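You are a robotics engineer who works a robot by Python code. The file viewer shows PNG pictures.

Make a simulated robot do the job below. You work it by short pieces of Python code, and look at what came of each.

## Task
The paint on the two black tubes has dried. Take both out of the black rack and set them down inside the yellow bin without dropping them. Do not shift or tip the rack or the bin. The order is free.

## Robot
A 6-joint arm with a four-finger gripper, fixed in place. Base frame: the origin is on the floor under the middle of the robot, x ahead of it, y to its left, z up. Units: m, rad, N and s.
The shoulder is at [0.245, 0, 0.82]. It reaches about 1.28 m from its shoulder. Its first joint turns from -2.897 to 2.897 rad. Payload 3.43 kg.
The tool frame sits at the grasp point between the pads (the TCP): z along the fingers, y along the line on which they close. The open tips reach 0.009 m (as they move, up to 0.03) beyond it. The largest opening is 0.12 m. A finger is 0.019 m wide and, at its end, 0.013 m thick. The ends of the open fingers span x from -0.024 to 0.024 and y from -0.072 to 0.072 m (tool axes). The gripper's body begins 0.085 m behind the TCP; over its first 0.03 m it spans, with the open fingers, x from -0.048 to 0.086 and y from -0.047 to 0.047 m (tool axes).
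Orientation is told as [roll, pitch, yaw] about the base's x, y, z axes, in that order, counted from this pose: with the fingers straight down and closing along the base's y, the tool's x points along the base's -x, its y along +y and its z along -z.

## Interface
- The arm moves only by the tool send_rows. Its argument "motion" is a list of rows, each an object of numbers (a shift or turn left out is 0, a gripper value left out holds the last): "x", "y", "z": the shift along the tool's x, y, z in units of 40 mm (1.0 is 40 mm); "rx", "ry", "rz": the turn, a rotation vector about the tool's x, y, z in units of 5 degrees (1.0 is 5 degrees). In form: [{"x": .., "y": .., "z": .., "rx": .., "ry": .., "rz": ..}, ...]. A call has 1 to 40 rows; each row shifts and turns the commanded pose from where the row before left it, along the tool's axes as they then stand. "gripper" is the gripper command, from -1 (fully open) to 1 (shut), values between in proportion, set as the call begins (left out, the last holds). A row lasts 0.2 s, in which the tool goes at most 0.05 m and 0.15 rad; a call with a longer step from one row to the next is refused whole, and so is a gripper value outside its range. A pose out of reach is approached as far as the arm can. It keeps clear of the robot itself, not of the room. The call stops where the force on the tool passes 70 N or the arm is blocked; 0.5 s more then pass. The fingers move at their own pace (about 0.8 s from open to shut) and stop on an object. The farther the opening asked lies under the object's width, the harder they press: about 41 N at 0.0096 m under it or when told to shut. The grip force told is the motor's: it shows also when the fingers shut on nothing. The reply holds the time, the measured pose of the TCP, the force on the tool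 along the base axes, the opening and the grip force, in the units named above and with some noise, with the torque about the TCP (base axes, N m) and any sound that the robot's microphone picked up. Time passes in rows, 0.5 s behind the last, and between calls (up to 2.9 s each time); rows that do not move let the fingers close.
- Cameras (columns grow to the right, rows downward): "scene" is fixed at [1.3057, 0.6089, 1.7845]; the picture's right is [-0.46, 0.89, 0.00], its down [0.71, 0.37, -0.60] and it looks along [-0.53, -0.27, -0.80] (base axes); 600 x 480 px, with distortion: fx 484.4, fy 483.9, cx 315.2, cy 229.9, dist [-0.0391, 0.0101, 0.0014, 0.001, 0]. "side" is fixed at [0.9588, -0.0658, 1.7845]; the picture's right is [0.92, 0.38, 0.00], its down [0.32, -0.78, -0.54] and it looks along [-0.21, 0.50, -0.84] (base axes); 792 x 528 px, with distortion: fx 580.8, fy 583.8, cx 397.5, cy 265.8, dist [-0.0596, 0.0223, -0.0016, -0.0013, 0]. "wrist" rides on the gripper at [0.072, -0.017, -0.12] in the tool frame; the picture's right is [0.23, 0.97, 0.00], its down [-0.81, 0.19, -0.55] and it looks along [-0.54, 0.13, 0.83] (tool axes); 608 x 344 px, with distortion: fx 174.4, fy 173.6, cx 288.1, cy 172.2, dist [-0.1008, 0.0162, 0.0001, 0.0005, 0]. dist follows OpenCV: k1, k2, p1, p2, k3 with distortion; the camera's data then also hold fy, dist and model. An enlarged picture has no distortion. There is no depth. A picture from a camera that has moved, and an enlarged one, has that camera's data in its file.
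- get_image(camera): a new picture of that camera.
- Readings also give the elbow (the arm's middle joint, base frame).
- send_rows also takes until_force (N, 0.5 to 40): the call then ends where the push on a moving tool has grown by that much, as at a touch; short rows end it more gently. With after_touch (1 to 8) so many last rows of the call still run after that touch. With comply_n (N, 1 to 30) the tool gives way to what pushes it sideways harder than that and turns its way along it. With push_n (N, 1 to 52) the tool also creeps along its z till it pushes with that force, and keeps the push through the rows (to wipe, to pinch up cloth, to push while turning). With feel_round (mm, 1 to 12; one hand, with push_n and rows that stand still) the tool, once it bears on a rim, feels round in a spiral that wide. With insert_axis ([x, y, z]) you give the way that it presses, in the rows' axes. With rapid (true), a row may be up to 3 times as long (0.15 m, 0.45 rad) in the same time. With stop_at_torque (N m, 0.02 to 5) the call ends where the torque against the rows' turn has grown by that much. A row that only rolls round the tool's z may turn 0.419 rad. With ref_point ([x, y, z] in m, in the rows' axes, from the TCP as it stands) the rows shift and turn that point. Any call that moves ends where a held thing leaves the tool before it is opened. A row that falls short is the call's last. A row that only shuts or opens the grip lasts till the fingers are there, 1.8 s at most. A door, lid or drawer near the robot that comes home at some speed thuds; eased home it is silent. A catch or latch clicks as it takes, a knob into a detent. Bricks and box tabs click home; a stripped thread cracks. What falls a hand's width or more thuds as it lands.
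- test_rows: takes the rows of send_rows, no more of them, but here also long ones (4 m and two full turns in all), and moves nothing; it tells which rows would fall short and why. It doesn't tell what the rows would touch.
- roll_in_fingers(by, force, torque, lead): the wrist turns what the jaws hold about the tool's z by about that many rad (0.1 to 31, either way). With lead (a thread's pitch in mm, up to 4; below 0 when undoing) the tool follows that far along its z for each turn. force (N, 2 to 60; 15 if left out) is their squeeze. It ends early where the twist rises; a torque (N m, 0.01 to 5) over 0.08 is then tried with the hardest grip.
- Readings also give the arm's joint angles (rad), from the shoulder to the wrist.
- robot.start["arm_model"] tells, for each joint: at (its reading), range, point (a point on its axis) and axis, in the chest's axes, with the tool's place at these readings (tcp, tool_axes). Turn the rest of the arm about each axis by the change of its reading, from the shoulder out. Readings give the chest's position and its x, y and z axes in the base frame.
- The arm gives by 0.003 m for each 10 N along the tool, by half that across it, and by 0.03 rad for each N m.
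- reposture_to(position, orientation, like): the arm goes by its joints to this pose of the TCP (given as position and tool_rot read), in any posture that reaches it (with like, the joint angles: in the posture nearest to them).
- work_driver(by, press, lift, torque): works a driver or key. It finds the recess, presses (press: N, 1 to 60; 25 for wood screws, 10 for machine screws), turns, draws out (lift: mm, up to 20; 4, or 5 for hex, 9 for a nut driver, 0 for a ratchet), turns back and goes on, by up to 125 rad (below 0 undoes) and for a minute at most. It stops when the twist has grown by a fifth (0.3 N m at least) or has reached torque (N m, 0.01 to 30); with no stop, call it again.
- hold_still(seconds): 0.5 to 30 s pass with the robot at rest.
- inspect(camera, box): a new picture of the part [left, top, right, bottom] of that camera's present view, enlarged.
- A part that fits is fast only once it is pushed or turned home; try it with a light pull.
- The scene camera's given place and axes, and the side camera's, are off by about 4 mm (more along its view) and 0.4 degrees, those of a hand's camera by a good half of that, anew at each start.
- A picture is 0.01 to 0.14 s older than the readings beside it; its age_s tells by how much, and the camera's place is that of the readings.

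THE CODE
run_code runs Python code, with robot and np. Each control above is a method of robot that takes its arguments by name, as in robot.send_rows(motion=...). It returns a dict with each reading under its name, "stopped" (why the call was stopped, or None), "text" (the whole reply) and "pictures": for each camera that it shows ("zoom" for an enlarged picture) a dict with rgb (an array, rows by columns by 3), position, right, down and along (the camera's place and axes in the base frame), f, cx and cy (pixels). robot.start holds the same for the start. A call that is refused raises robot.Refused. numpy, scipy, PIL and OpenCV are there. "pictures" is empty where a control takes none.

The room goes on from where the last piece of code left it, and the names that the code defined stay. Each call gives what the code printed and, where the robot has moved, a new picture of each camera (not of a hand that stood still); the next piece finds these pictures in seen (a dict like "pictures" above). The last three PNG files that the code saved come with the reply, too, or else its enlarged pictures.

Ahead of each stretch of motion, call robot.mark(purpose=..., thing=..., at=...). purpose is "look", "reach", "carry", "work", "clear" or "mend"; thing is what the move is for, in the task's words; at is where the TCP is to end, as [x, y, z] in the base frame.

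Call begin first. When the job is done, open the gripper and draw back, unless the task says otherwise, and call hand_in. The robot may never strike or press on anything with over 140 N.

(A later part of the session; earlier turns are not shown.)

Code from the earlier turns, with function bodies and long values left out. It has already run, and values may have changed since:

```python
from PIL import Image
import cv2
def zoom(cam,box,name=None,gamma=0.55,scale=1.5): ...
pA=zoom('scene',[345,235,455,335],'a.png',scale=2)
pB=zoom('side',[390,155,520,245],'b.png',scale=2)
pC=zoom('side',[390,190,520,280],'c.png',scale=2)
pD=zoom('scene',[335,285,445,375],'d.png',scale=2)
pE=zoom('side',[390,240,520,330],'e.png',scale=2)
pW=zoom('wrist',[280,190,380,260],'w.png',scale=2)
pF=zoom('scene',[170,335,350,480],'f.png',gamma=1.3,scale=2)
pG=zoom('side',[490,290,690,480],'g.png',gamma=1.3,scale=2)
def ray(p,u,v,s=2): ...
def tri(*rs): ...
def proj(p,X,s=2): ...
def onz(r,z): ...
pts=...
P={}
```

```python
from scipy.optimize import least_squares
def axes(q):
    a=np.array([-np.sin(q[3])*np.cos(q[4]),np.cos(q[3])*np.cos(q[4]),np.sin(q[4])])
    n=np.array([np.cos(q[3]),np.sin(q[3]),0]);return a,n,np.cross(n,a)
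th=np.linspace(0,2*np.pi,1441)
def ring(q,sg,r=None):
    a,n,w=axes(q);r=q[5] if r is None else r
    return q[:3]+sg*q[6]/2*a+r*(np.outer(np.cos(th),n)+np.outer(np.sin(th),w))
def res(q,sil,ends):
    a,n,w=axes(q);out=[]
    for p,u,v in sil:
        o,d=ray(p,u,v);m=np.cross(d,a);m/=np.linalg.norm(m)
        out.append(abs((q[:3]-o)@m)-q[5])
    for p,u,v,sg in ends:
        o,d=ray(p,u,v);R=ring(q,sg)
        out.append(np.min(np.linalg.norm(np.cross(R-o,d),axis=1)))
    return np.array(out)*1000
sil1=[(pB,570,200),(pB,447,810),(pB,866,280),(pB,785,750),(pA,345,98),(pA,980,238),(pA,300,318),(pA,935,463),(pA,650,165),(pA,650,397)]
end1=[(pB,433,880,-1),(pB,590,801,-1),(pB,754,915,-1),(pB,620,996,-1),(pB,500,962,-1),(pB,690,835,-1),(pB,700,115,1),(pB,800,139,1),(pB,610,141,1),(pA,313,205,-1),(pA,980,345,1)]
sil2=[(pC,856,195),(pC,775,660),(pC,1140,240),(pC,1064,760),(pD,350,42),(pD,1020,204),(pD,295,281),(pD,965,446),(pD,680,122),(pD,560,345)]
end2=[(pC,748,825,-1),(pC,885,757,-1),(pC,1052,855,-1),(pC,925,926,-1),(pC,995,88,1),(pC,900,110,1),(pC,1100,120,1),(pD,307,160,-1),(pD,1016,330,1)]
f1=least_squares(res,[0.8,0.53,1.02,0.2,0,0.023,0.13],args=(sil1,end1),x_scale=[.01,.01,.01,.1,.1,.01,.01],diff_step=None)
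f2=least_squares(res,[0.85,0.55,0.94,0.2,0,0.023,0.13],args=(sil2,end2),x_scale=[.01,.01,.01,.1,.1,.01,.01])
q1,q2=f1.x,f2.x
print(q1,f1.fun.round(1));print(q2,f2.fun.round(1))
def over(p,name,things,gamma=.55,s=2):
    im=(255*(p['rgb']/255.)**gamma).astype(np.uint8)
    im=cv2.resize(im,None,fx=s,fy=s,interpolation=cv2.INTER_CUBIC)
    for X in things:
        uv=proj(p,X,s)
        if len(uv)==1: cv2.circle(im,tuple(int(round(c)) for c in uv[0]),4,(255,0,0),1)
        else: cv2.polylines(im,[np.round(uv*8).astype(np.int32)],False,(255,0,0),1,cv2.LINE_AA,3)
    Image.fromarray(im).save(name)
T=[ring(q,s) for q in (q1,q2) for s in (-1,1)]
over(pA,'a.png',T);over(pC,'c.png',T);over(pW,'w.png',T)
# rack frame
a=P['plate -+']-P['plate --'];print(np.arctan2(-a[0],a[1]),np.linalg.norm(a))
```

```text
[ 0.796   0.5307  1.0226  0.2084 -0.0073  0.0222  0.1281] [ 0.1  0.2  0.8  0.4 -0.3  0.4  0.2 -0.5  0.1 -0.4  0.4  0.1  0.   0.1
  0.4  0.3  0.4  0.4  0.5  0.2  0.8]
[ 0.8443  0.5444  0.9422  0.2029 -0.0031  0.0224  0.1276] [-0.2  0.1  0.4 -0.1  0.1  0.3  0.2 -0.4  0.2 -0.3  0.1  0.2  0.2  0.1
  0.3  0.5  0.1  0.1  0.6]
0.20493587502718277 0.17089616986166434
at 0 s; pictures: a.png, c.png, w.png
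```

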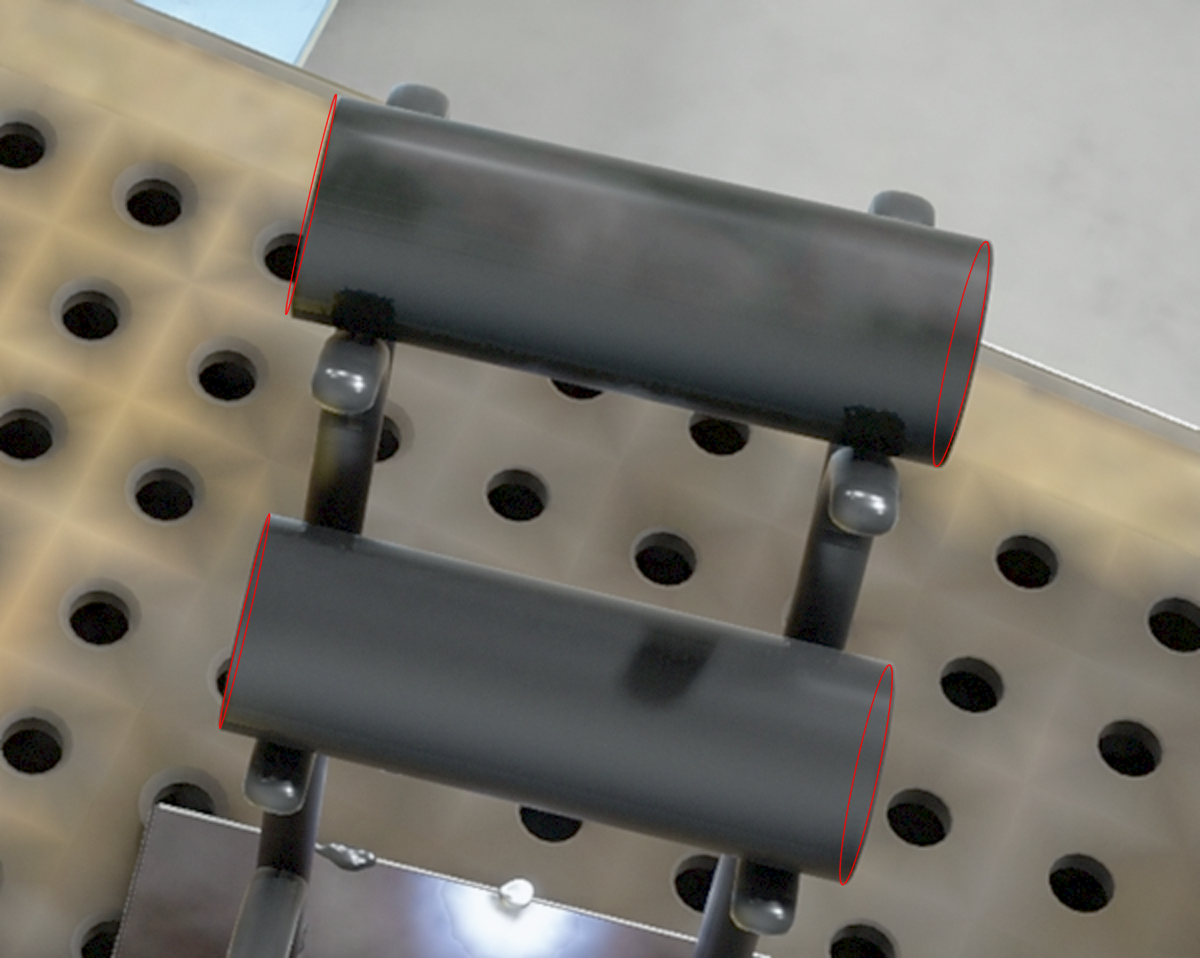

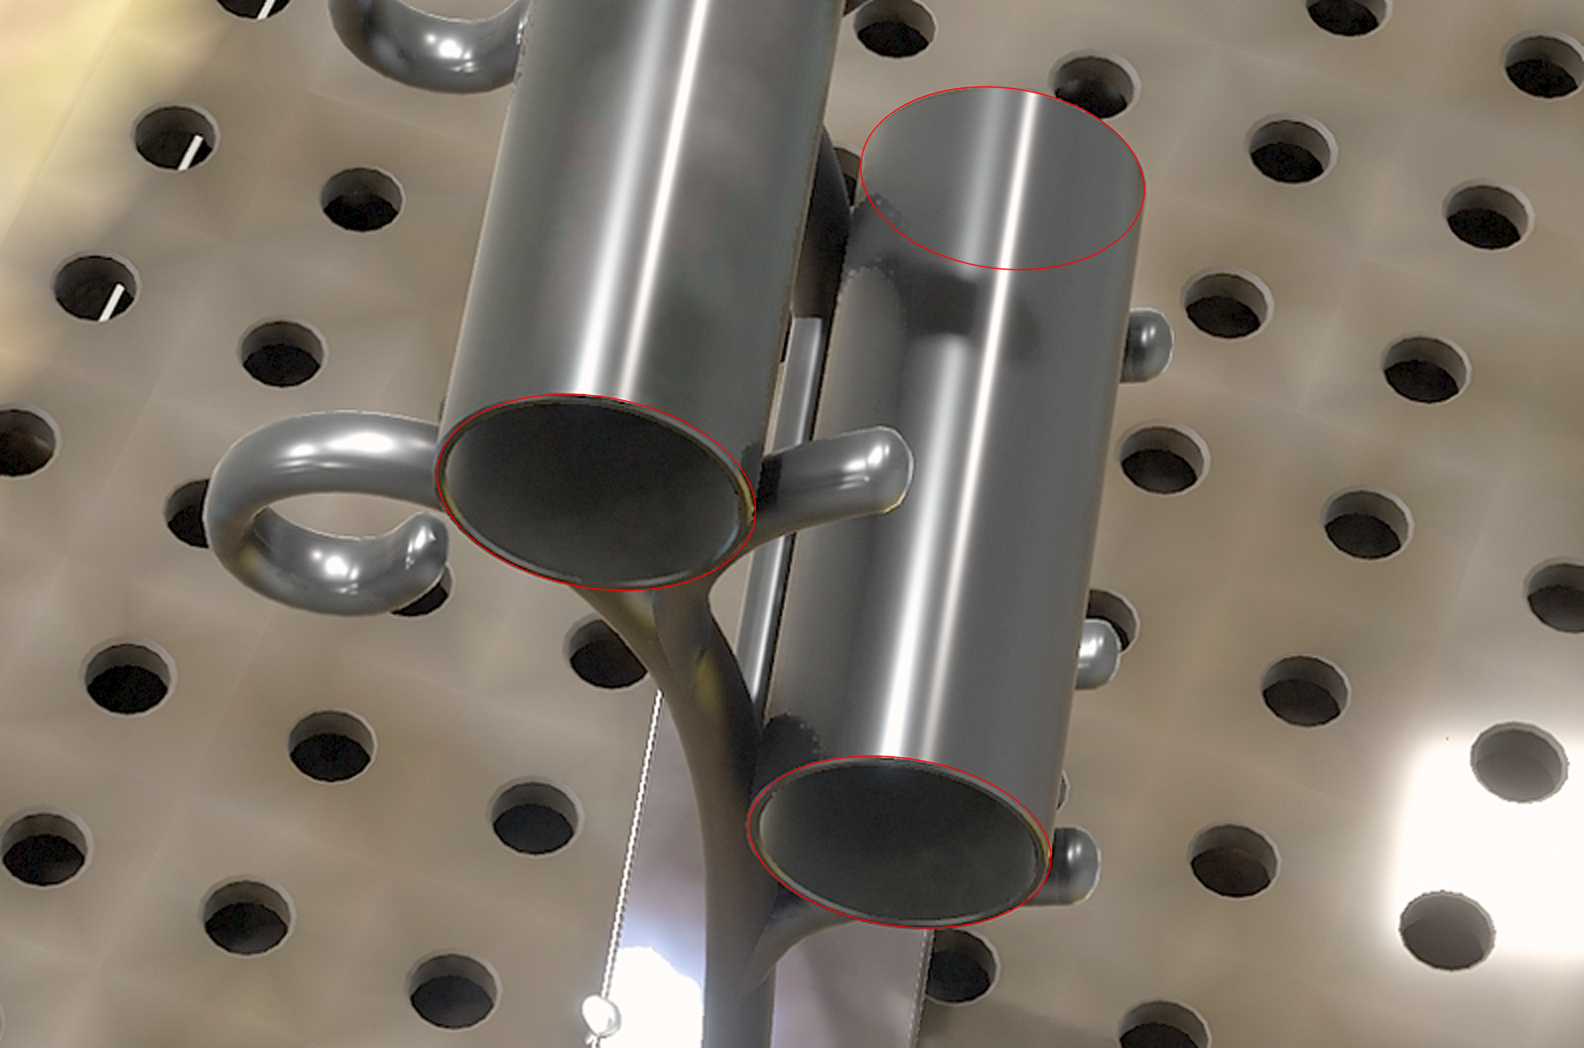

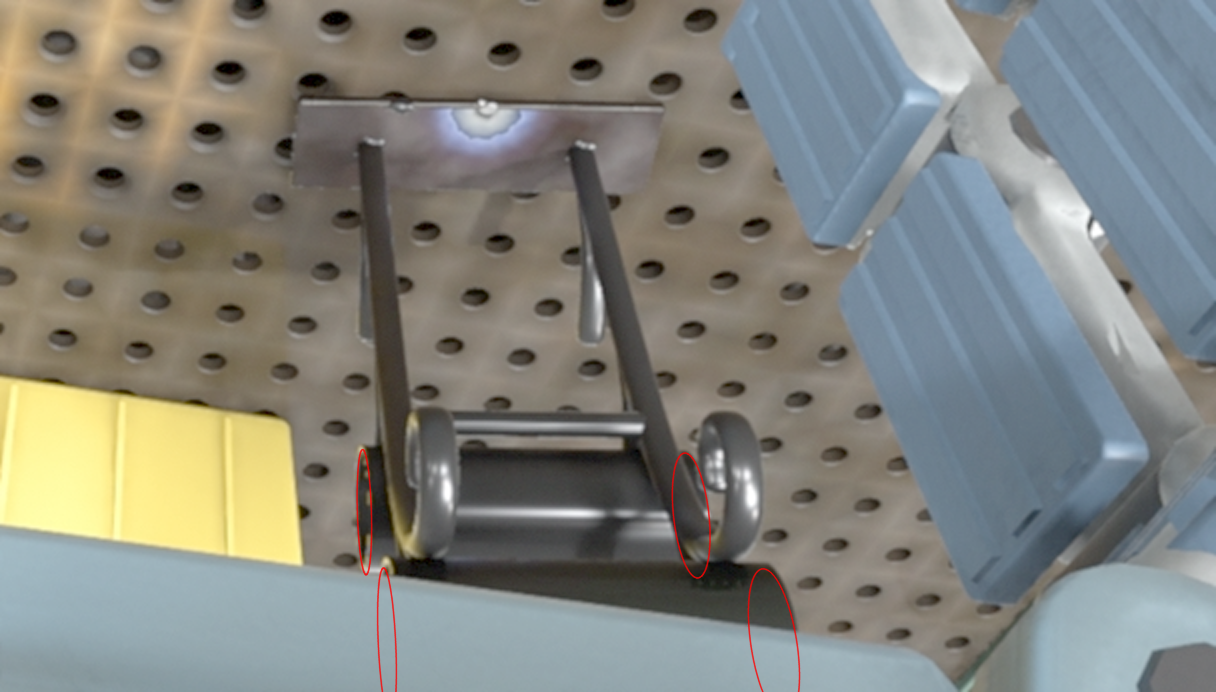

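```python
yaw=0.204
N=np.array([np.cos(yaw),np.sin(yaw),0]);A=np.array([-np.sin(yaw),np.cos(yaw),0]);Z=np.array([0,0,1.])
O=(P['plate +-']+P['plate -+'])/2;O[2]=0
rk=lambda X:np.array([(X-O)@N,(X-O)@A,X[2]])
print(O)
for k in P:
    if 'bin' not in k and 'shadow' not in k: print(k,rk(P[k]))
print('t1',rk(q1[:3]),'t2',rk(q2[:3]))
# cross bar
def line_fit(obs,x0):
    def r(x):
        out=[]
        for p,u,v in obs:
            o,d=ray(p,u,v);m=np.cross(d,A);m/=np.linalg.norm(m);out.append((O+x[0]*N+x[1]*Z-o)@m*1000)
        return out
    f=least_squares(r,x0);return f.x,f.fun
print('bar',line_fit([(pC,808,325),(pC,757,640),(pW,470,423),(pW,630,425)],[0,.9]))
print('post foot',rk(tri(ray(pE,710,728),ray(pW,371,147))[0]))
print('bar end +',rk(tri(ray(pC,808,320),ray(pW,643,425))[0]))
def onA(p,u,v):
    o,d=ray(p,u,v);a0=-0.05
    for i in range(5):
        X=o+d*((O+a0*A-o)@A)/(d@A);a0=-0.05-0.03*(X[2]-0.76)
    return rk(X)
for p,u,v in [(pE,710,728),(pE,725,580),(pE,738,420),(pE,735,280),(pE,720,170),(pE,680,70),(pC,600,560),(pC,440,460),(pC,340,450),(pC,230,520),(pC,340,578),(pC,420,540),(pC,690,590),(pC,760,495),(pC,880,468),(pE,780,355),(pE,1072,284),(pE,760,625),(pE,880,580),(pE,1022,572)]:
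    print(u,v,onA(p,u,v))
print(onz(ray(pG,402,803),.753),onz(ray(pG,823,984),.753),onz(ray(pF,458,268),.756),onz(ray(pG,960,378),.756))
```

```text
[0.8262 0.5456 0.    ]
plate -- [-0.0281 -0.0855  0.7608]
plate +- [ 0.0282 -0.0854  0.7616]
plate -+ [-0.0282  0.0854  0.7608]
weld [-0.0275  0.0024  0.763 ]
weld2 [-0.027   0.0029  0.7644]
low tip - [ 0.0461 -0.0526  0.8335]
low tip + [0.0462 0.0481 0.8333]
mid tip - [ 0.0437 -0.0553  0.9238]
mid tip + [0.0438 0.0451 0.9238]
top tip - [ 0.0054 -0.058   1.02  ]
top tip + [0.0056 0.0418 1.0205]
t1 [-0.0326 -0.0085  1.0226] t2 [ 0.0174 -0.0048  0.9422]
bar (array([-0.0089,  0.9213]), array([ 0.1978, -0.1979, -0.0284,  0.0285]))
post foot [ 0.0001 -0.0505  0.7619]
bar end + [-0.0092  0.0408  0.9216]
710 728 [ 0.0001 -0.05    0.7609]
725 580 [-0.0011 -0.0516  0.8138]
738 420 [-0.0028 -0.0532  0.8665]
735 280 [-0.0064 -0.0545  0.9086]
720 170 [-0.0109 -0.0554  0.9392]
680 70 [-0.0187 -0.0561  0.9646]
600 560 [-0.0318 -0.0568  0.9853]
440 460 [-0.0559 -0.0573  1.0044]
340 450 [-0.0703 -0.0573  1.003 ]
230 520 [-0.0861 -0.0566  0.9809]
340 578 [-0.0695 -0.0563  0.9701]
420 540 [-0.0581 -0.0567  0.9833]
690 590 [-0.0184 -0.0566  0.9812]
760 495 [-0.0102 -0.0574  1.0079]
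880 468 [ 0.0059 -0.0578  1.0189]
780 355 [ 0.0022 -0.0539  0.8885]
1072 284 [ 0.044  -0.0549  0.9228]
760 625 [ 0.0057 -0.0512  0.8004]
880 580 [ 0.0239 -0.0519  0.8223]
1022 572 [ 0.0462 -0.0522  0.8326]
[1.0483 0.291  0.753 ] [1.1882 0.2866 0.753 ] [1.0532 0.2883 0.756 ] [1.1889 0.5102 0.756 ]
at 0 s; pictures: none, as the robot has not moved
```

```python
pH=zoom('side',[0,10,220,210],'h.png',gamma=0.9,scale=2)
pI=zoom('scene',[330,0,450,90],'i.png',gamma=0.9,scale=2)
w0=robot.start['pictures']['wrist']
Image.fromarray(w0['rgb']).resize((1824,1032),Image.LANCZOS).save('w0.png')
```

```text
at 0 s; pictures: h.png, i.png, w0.png
```

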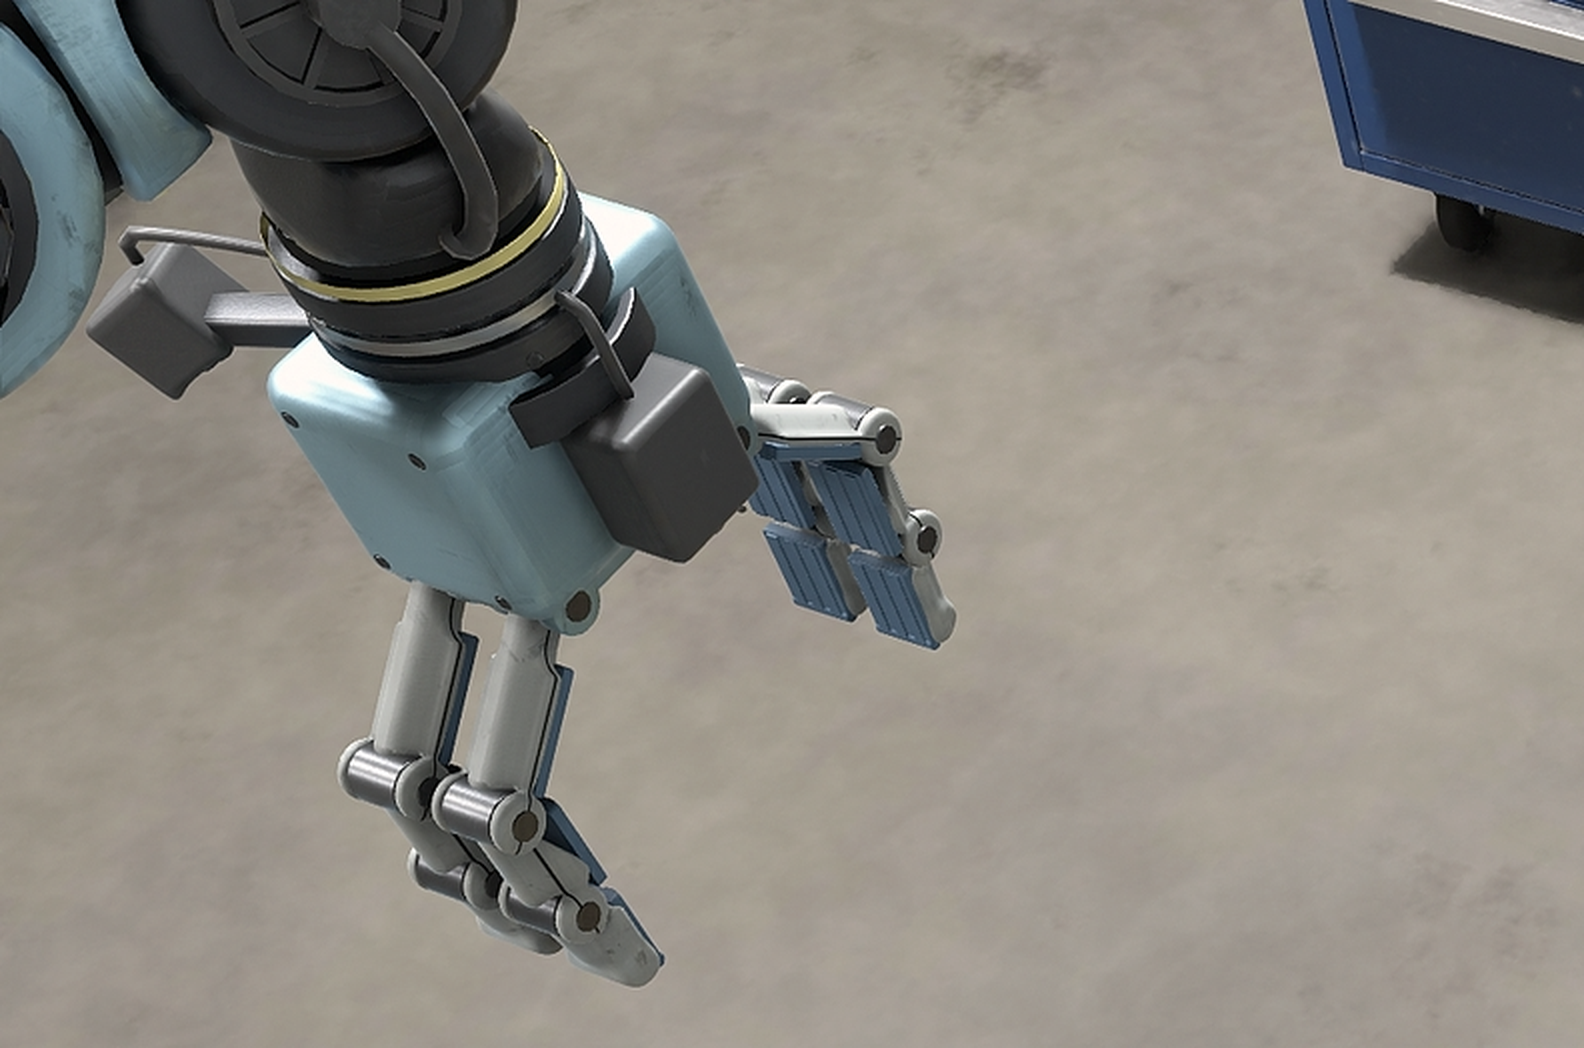

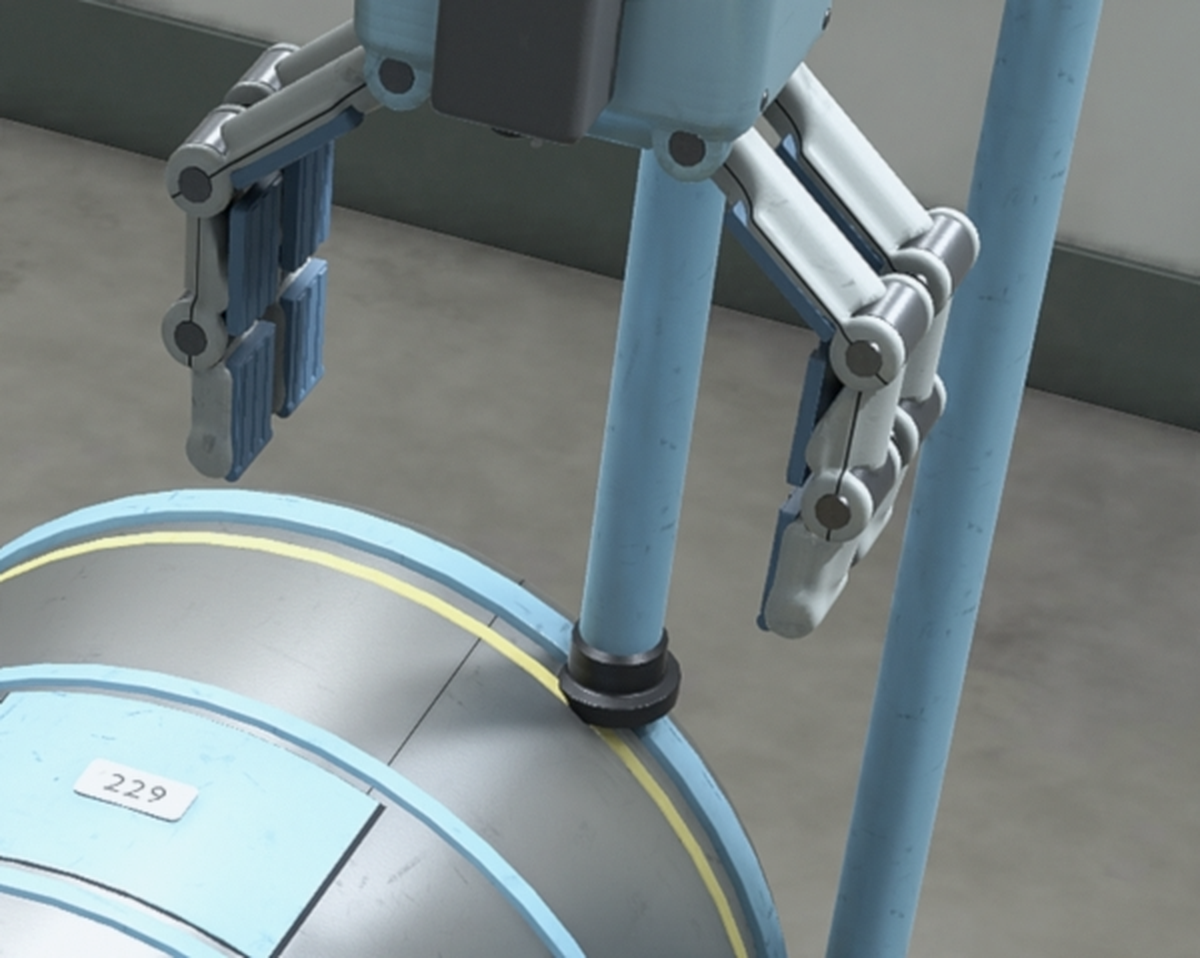

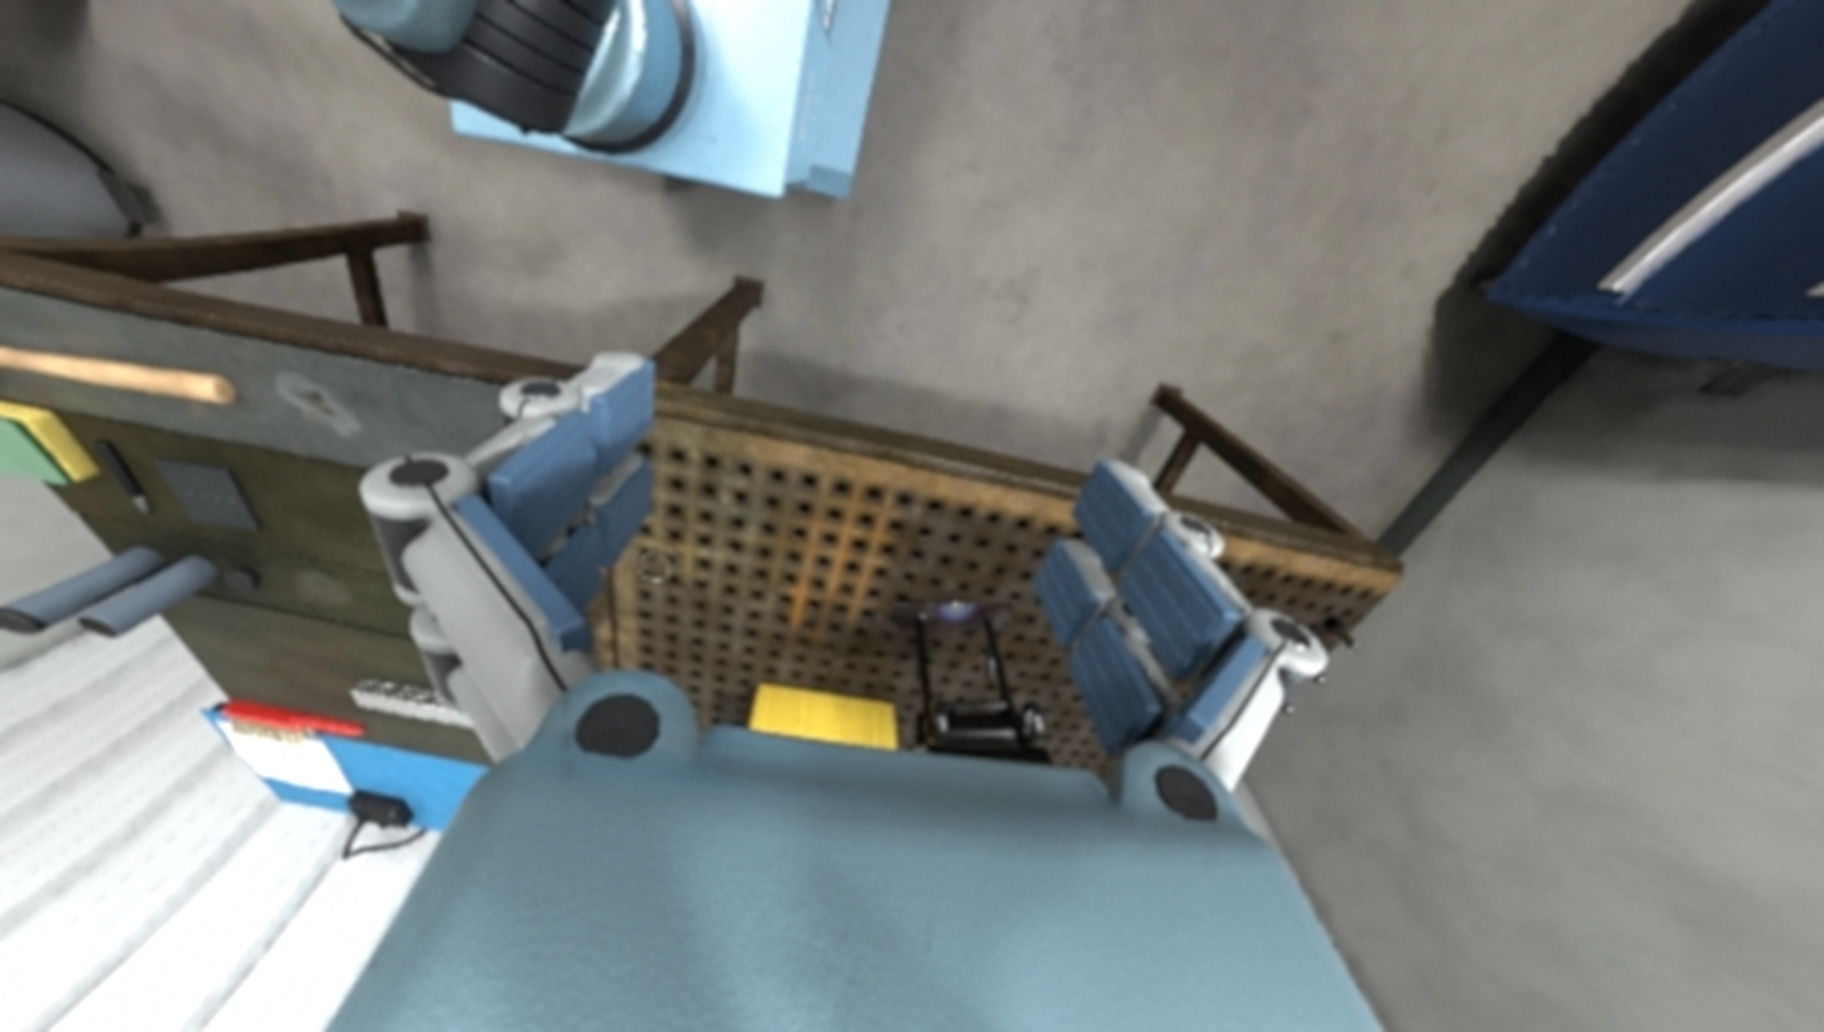

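```python
from scipy.spatial.transform import Rotation as Rot, Slerp
R0=np.diag([-1.,1,-1])
def Rof(rpy): return Rot.from_euler('xyz',rpy).as_matrix()@R0
S=robot.start;Rs=Rof(S['tool_rot']);ps=np.array(S['position'])
print('cam check',Rs.T@(w0['position']-ps))
for k,a_,b_ in [('-base',(396,76),(578,606)),('-mid',(194,185),(524,827)),('-dist',(190,340),(589,915)),('+base',(686,148),(742,438)),('+mid',(863,358),(884,438)),('+dist',(833,512),(927,538)),('-padtip',(233,478),(662,962)),('+padtip',(761,626),(935,646)),('box-',(434,108),(684,560)),('box+',(580,141),(758,485))]:
    X,e=tri(ray(pI,*a_),ray(pH,*b_));print(k,Rs.T@(X-ps),e)
# wrist camera view of the +x side joints
for k,u,v in [('-base',617,725),('+base',1186,792),('-mid',419,472),('+mid',1293,633),('-dist',540,389),('+dist',1197,530)]:
    o,d=ray(w0,u,v,3);o=Rs.T@(o-ps);d=Rs.T@d
    print(k,[ (o+d*(x-o[0])/d[0]) for x in (0.025,0.03)])
pF2=zoom('scene',[180,345,260,440],'f.png',gamma=1.3,scale=2)
pG2=zoom('side',[535,295,655,380],'g.png',gamma=2.0,scale=2)
pG3=zoom('side',[515,390,640,475],'g3.png',gamma=2.0,scale=2)
```

```text
cam check [ 0.0725 -0.0178 -0.1205]
-base [-0.0299 -0.031  -0.0932] [0.0009, 0.0009]
-mid [-0.0296 -0.0736 -0.0596] [0.0011, 0.0011]
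-dist [-0.0299 -0.0722 -0.0258] [0.0014, 0.0014]
+base [-0.0312  0.0311 -0.0942] [0.0008, 0.0008]
+mid [-0.0294  0.073  -0.0602] [0.0008, 0.0008]
+dist [-0.0296  0.0725 -0.0261] [0.0008, 0.0008]
-padtip [-0.0279 -0.0613  0.0051] [0.001, 0.001]
+padtip [-0.028   0.0612  0.0047] [0.001, 0.001]
box- [-0.0514 -0.0144 -0.101 ] [0.0009, 0.0009]
box+ [-0.0496  0.0151 -0.0999] [0.0, 0.0]
-base [array([ 0.025 , -0.031 , -0.0916]), array([ 0.03  , -0.0296, -0.0946])]
+base [array([ 0.025 ,  0.0311, -0.0913]), array([ 0.03  ,  0.026 , -0.0944])]
-mid [array([ 0.025 , -0.0734, -0.0583]), array([ 0.03  , -0.0675, -0.0648])]
+mid [array([ 0.025,  0.074, -0.058]), array([ 0.03  ,  0.0644, -0.0646])]
-dist [array([ 0.025 , -0.0729, -0.024 ]), array([ 0.03  , -0.0671, -0.0341])]
+dist [array([ 0.025 ,  0.0721, -0.0255]), array([ 0.03  ,  0.0626, -0.0355])]
at 0 s; pictures: f.png, g.png, g3.png
```

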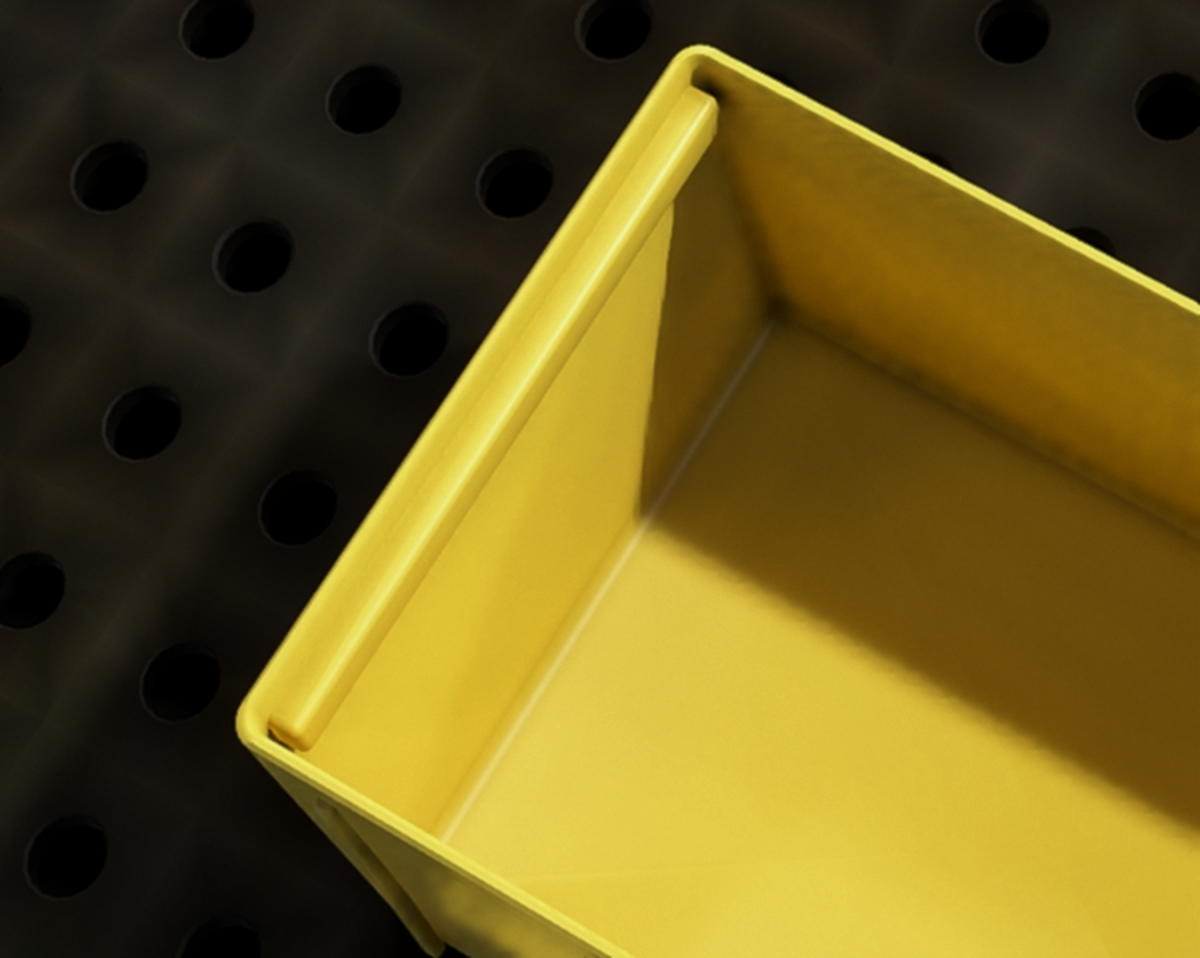

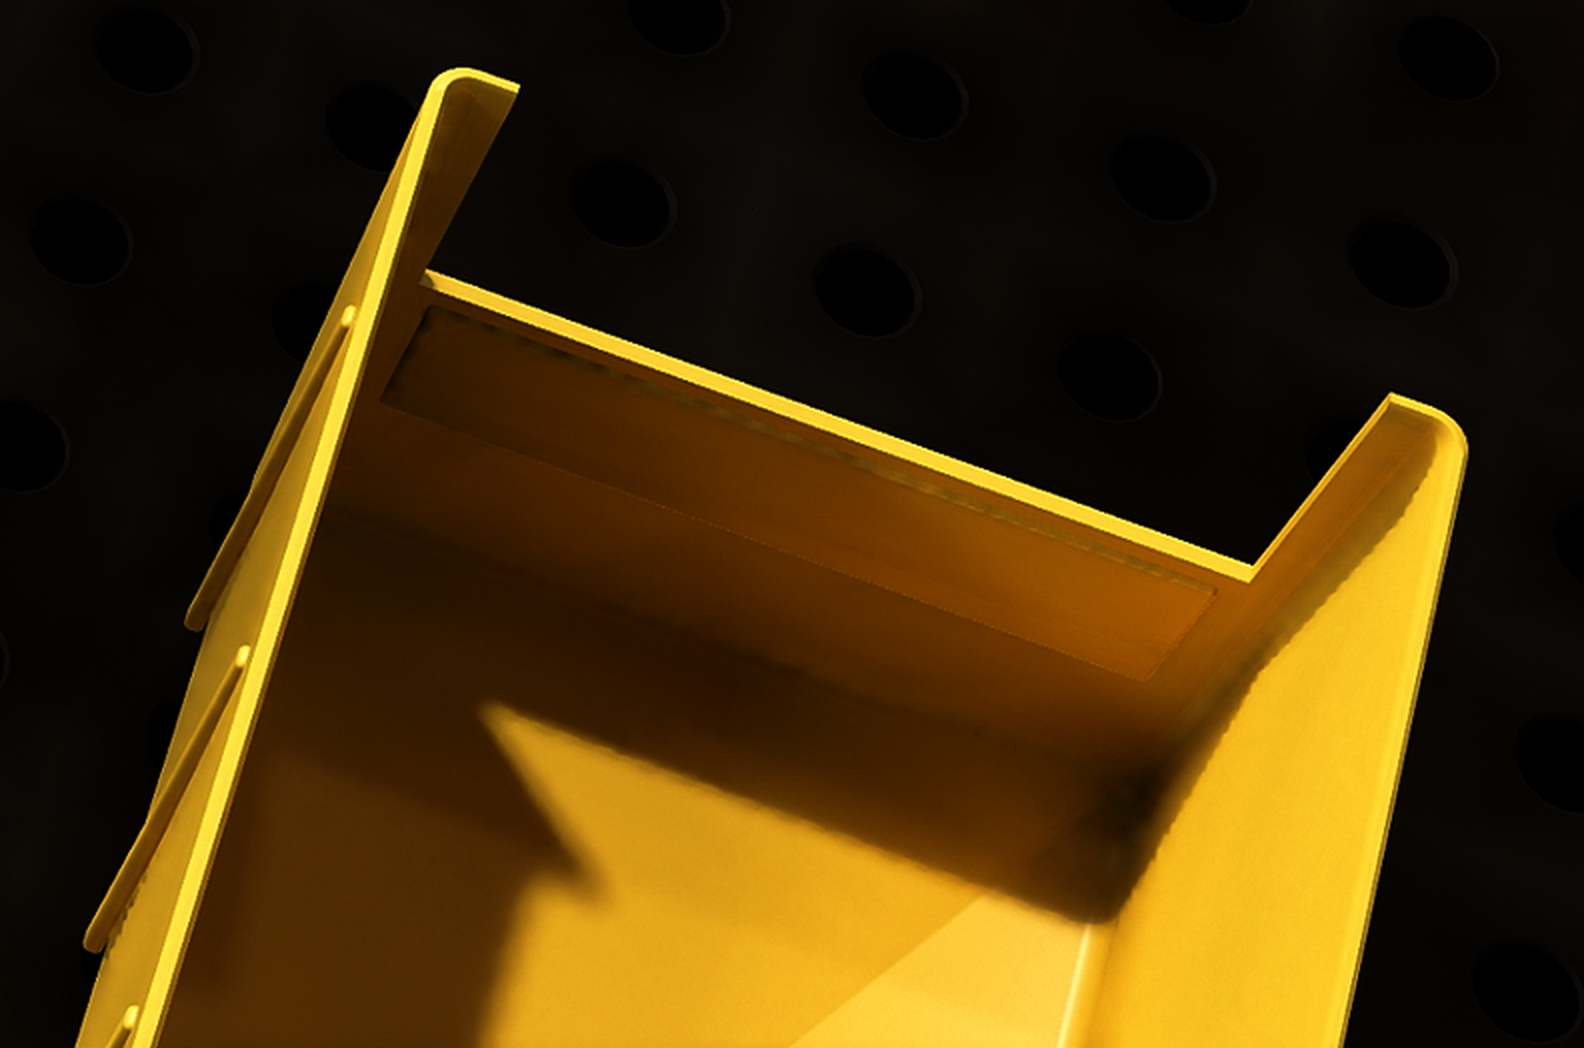

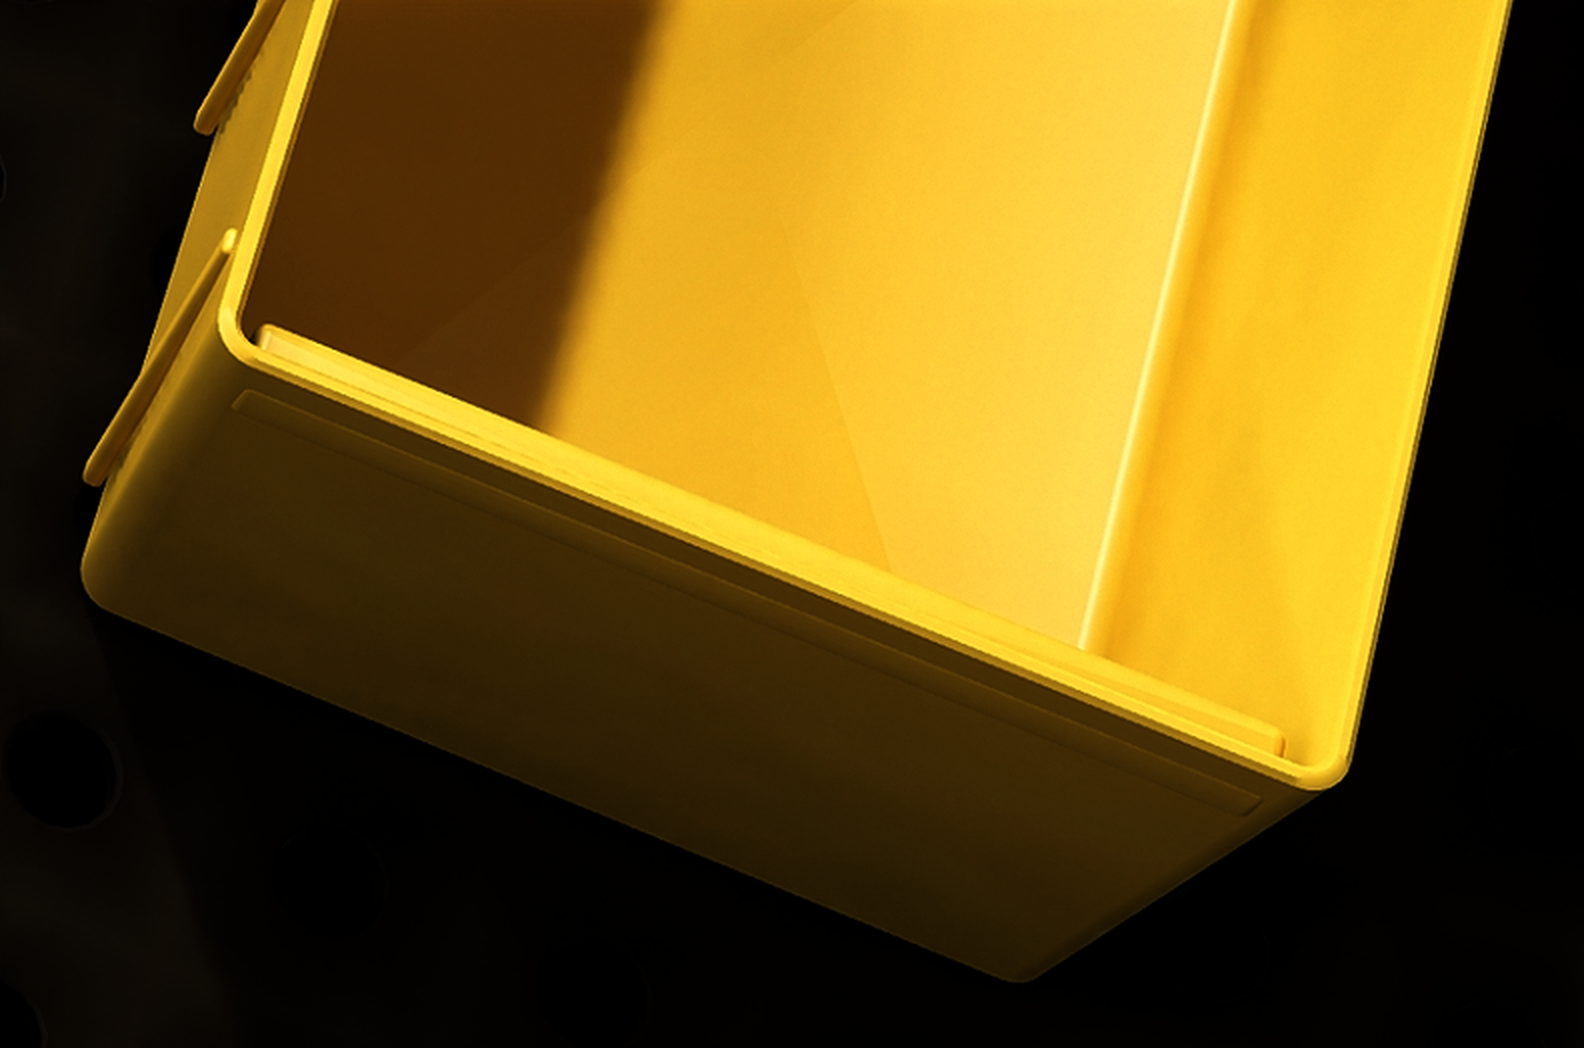

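```python
zr=0.8803
for nm,p,u,v in [('-x in',pG2,441,102),('-x out',pG2,428,96),('-x in',pG2,153,1040),('-x in',pG3,240,305),('-x out',pG3,221,300),('+x out',pG3,1348,755),('+x out',pG2,1464,455),('+x out',pG2,1346,1040),('+y in',pG2,516,94),('+y in',pG2,1391,405),('-y out',pG3,262,367),('-y out',pG3,1295,786),('-x in F',pF2,730,72),('-x in F',pF2,1190,310),('+x in F',pF2,620,950),('+x out F',pF2,590,952)]:
    print(nm,onz(ray(p,u,v),zr))
print('floor edges',onz(ray(pG3,1083,640),.757),onz(ray(pG2,1085,935),.757),onz(ray(pF2,640,527),.757),onz(ray(pF2,1000,440),.757))
print('outer bottom',onz(ray(pG3,88,540),.753),onz(ray(pG3,175,270),.753),onz(ray(pG2,175,720),.753),onz(ray(pG3,500,768),.753))
# holes for table height
for a_,b_ in [((pD,257,761),(pE,1026,824)),((pD,440,848),(pE,1243,903)),((pD,614,927),(pE,1323,718)),((pD,686,762),(pE,1164,457)),((pD,150,155),(pE,369,590))]:
    print(tri(ray(*a_),ray(*b_)), onz(ray(*a_),.755),onz(ray(*b_),.755))
```

```text
-x in [1.0483 0.5108 0.8803]
-x out [1.0463 0.5111 0.8803]
-x in [1.0464 0.3536 0.8803]
-x in [1.0457 0.2899 0.8803]
-x out [1.0432 0.2896 0.8803]
+x out [1.1931 0.2871 0.8803]
+x out [1.1959 0.5101 0.8803]
+x out [1.1955 0.4153 0.8803]
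+y in [1.0581 0.5163 0.8803]
+y in [1.185  0.5141 0.8803]
-y out [1.0506 0.2829 0.8803]
-y out [1.1875 0.2805 0.8803]
-x in F [1.0477 0.2927 0.8803]
-x in F [1.0474 0.3974 0.8803]
+x in F [1.1941 0.3653 0.8803]
+x out F [1.1968 0.3608 0.8803]
floor edges [1.1858 0.337  0.757 ] [1.1874 0.4828 0.757 ] [1.1064 0.2884 0.757 ] [1.0555 0.3465 0.757 ]
outer bottom [1.0465 0.2966 0.753 ] [1.0473 0.3415 0.753 ] [1.0483 0.4661 0.753 ] [1.1115 0.2873 0.753 ]
(array([0.8928, 0.502 , 0.756 ]), [0.0006, 0.0006]) [0.893  0.5016 0.755 ] [0.8923 0.5029 0.755 ]
(array([0.9095, 0.5297, 0.7367]), [0.0259, 0.0259]) [0.8927 0.5432 0.755 ] [0.9313 0.5025 0.755 ]
(array([0.9113, 0.5683, 0.7418]), [0.0266, 0.0266]) [0.8917 0.5816 0.755 ] [0.9334 0.5424 0.755 ]
(array([0.8801, 0.5751, 0.7841]), [0.0161, 0.0161]) [0.8518 0.5817 0.755 ] [0.8917 0.5825 0.755 ]
(array([0.8029, 0.4429, 0.8459]), [0.0168, 0.0168]) [0.7733 0.4209 0.755 ] [0.771 0.503 0.755]
at 0 s; pictures: none, as the robot has not moved
```

```python
from math import comb
cmd={'p':np.array(S['position'],float),'R':Rof(S['tool_rot'])}
def rows_from(poses,p=None,R=None):
    p=cmd['p'].copy() if p is None else p;R=cmd['R'].copy() if R is None else R
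    rows=[]
    for pn,Rn in poses:
        d=R.T@(pn-p)/0.04;r=np.degrees(Rot.from_matrix(R.T@Rn).as_rotvec())/5
        rows.append(dict(zip(('x','y','z','rx','ry','rz'),map(float,(*d,*r)))));p,R=pn,Rn
    return rows
def path(ctrl,Ra,Rb,step=0.04,rstep=0.12,rspan=(0,1),nmin=3):
    ctrl=np.array(ctrl,float);k=len(ctrl)-1;t=np.linspace(0,1,600)
    C=sum(comb(k,i)*((1-t)**(k-i)*t**i)[:,None]*ctrl[i] for i in range(k+1))
    L=np.r_[0,np.cumsum(np.linalg.norm(np.diff(C,axis=0),axis=1))]
    sl=Slerp([0,1],Rot.from_matrix([Ra,Rb]))
    for n in range(nmin,80):
        v=np.array([min(1,(i+.7)/3,(n-i-.3)/3) for i in range(n)]);s=np.cumsum(v)/v.sum()
        ps_=np.stack([np.interp(s*L[-1],L,C[:,j]) for j in range(3)],1)
        w=np.clip((s-rspan[0])/(rspan[1]-rspan[0]),0,1);w=.5*w+.5*w*w*(3-2*w)
        Rr=sl(np.clip(w,0,1)).as_matrix()
        ang=np.linalg.norm(Rot.from_matrix(Ra.T@Rb).as_rotvec())
        if np.diff(np.r_[0,s]).max()*L[-1]<=step and np.diff(np.r_[0,w]).max()*ang<=rstep: break
    return list(zip(ps_,Rr))
def go(poses,**kw):
    r=robot.send_rows(motion=rows_from(poses),**kw)
    cmd['p'],cmd['R']=poses[-1][0].copy(),poses[-1][1].copy()
    print(r['text'])
    print('err pos',np.array(r['position'])-cmd['p'],'rot',Rot.from_matrix(Rof(r['tool_rot'])@cmd['R'].T).as_rotvec())
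    return r
Rg1=Rof([0,0,yaw-np.pi/2])
pre1=np.array([q1[0],q1[1],1.092])
ps1=path([cmd['p'],[0.62,0.43,1.2],[pre1[0],pre1[1],1.19],pre1],cmd['R'],Rg1,step=0.045,rspan=(0,.88))
print(len(ps1));print(np.array([p for p,_ in ps1]))
Rp=Rof([0,0,-0.012])
Rg2=Rot.from_rotvec(A*np.radians(20)).as_matrix()@Rg1
print(Rg2[:,2])
extra=[(q1[:3]+[0,0,.014],Rg1),(pre1,Rg1),(np.array([1.12,.358,.97]),Rp),(np.array([1.12,.358,.79]),Rp),(np.array([1.12,.358,.97]),Rp),(q2[:3]-.08*Rg2[:,2],Rg2),(q2[:3]-.014*Rg2[:,2],Rg2),(np.array([1.12,.445,.97]),Rp),(np.array([1.12,.445,.79]),Rp)]
print(robot.test_rows(motion=rows_from(ps1+extra))['text'])
```

```text
19
[[0.4034 0.3119 1.1943]
 [0.4185 0.3202 1.1946]
 [0.4425 0.3333 1.1951]
 [0.4692 0.3479 1.1954]
 [0.4958 0.3626 1.1954]
 [0.5225 0.3773 1.1952]
 [0.5491 0.392  1.1946]
 [0.5756 0.4068 1.1935]
 [0.6022 0.4215 1.1918]
 [0.6286 0.4363 1.1895]
 [0.655  0.4511 1.1862]
 [0.6812 0.4658 1.1818]
 [0.7072 0.4804 1.1757]
 [0.7327 0.4947 1.1674]
 [0.757  0.5085 1.1555]
 [0.7785 0.5207 1.138 ]
 [0.792  0.5284 1.1157]
 [0.7957 0.5305 1.0991]
 [0.796  0.5307 1.092 ]]
[-0.3349 -0.0693 -0.9397]
would fall short: row 27, 28 (row 27: the arm is stretched; short by 0.067 m and 0.314 rad; another posture of the arm reaches the last pose)
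at 0 s; pictures: scene, wrist, side
```

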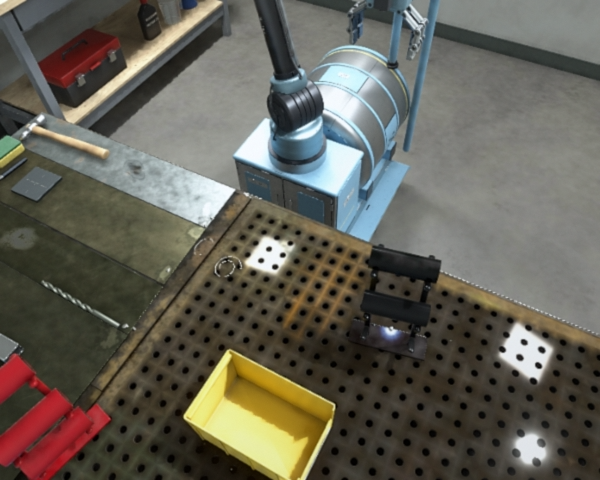

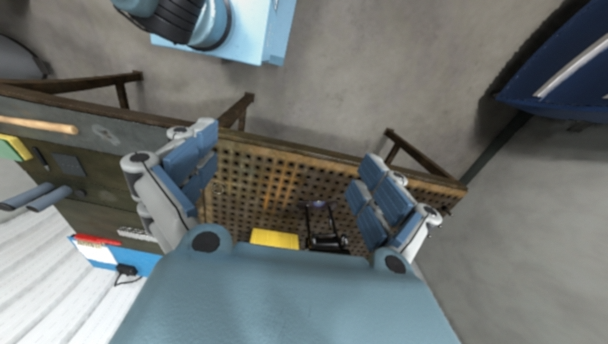

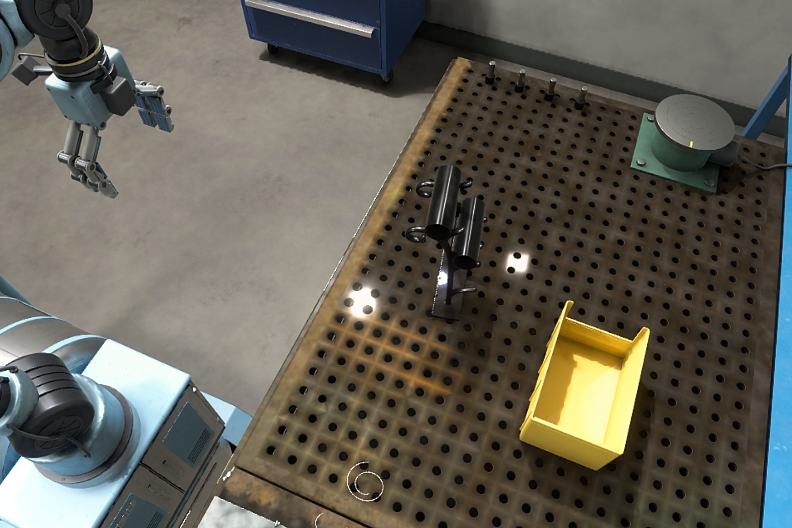

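```python
extra=[(q1[:3]+[0,0,.014],Rg1),(pre1,Rg1),(np.array([1.12,.38,.94]),Rp),(np.array([1.12,.42,.86]),Rp),(np.array([1.12,.445,.79]),Rp),(np.array([1.12,.445,.84]),Rp),(np.array([1.11,.40,.94]),Rp),(q2[:3]-.08*Rg2[:,2],Rg2),(q2[:3]-.014*Rg2[:,2],Rg2),(np.array([1.12,.355,.94]),Rp),(np.array([1.12,.355,.79]),Rp)]
t=robot.test_rows(motion=rows_from(ps1+extra))['text'];print(t)
gw=lambda w:1-w/0.06
if 'fall short' not in t or 'no row' in t.lower() or 'none' in t.lower():
    robot.mark(purpose='reach',thing='upper black tube',at=[float(q1[0]),float(q1[1]),float(q1[2]+.014)])
    r=go(ps1,gripper=gw(0.066))
```

```text
every row is in reach
time: 5.2
position: [0.7934, 0.5302, 1.0927]
tool_rot: [0.003, -0.001, -1.366]
wrist_force: [-0.4, -0.5, -0.7]
torque: [-0.02, 0.04, 0.02]
grip_width: 0.0654
grip_force: 0.1
joint angles: [-0.785, 0.445, 0.0, 1.396, -0.012, 1.559, 2.152]
elbow: [0.3958, 0.1521, 1.2703]
joints allow a turn about the tool's z of: [0.873, -5.061]
chest position: [0.2557, 0.0006, 0.8164]
chest axes: [[0.9999, -0.0001, -0.0133], [0.0001, 1.0, -0.0001], [0.0133, 0.0001, 0.9999]]
err pos [-0.0026 -0.0005  0.0007] rot [-0.0004 -0.0031  0.0008]
at 5 s; pictures: scene, wrist, side
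```

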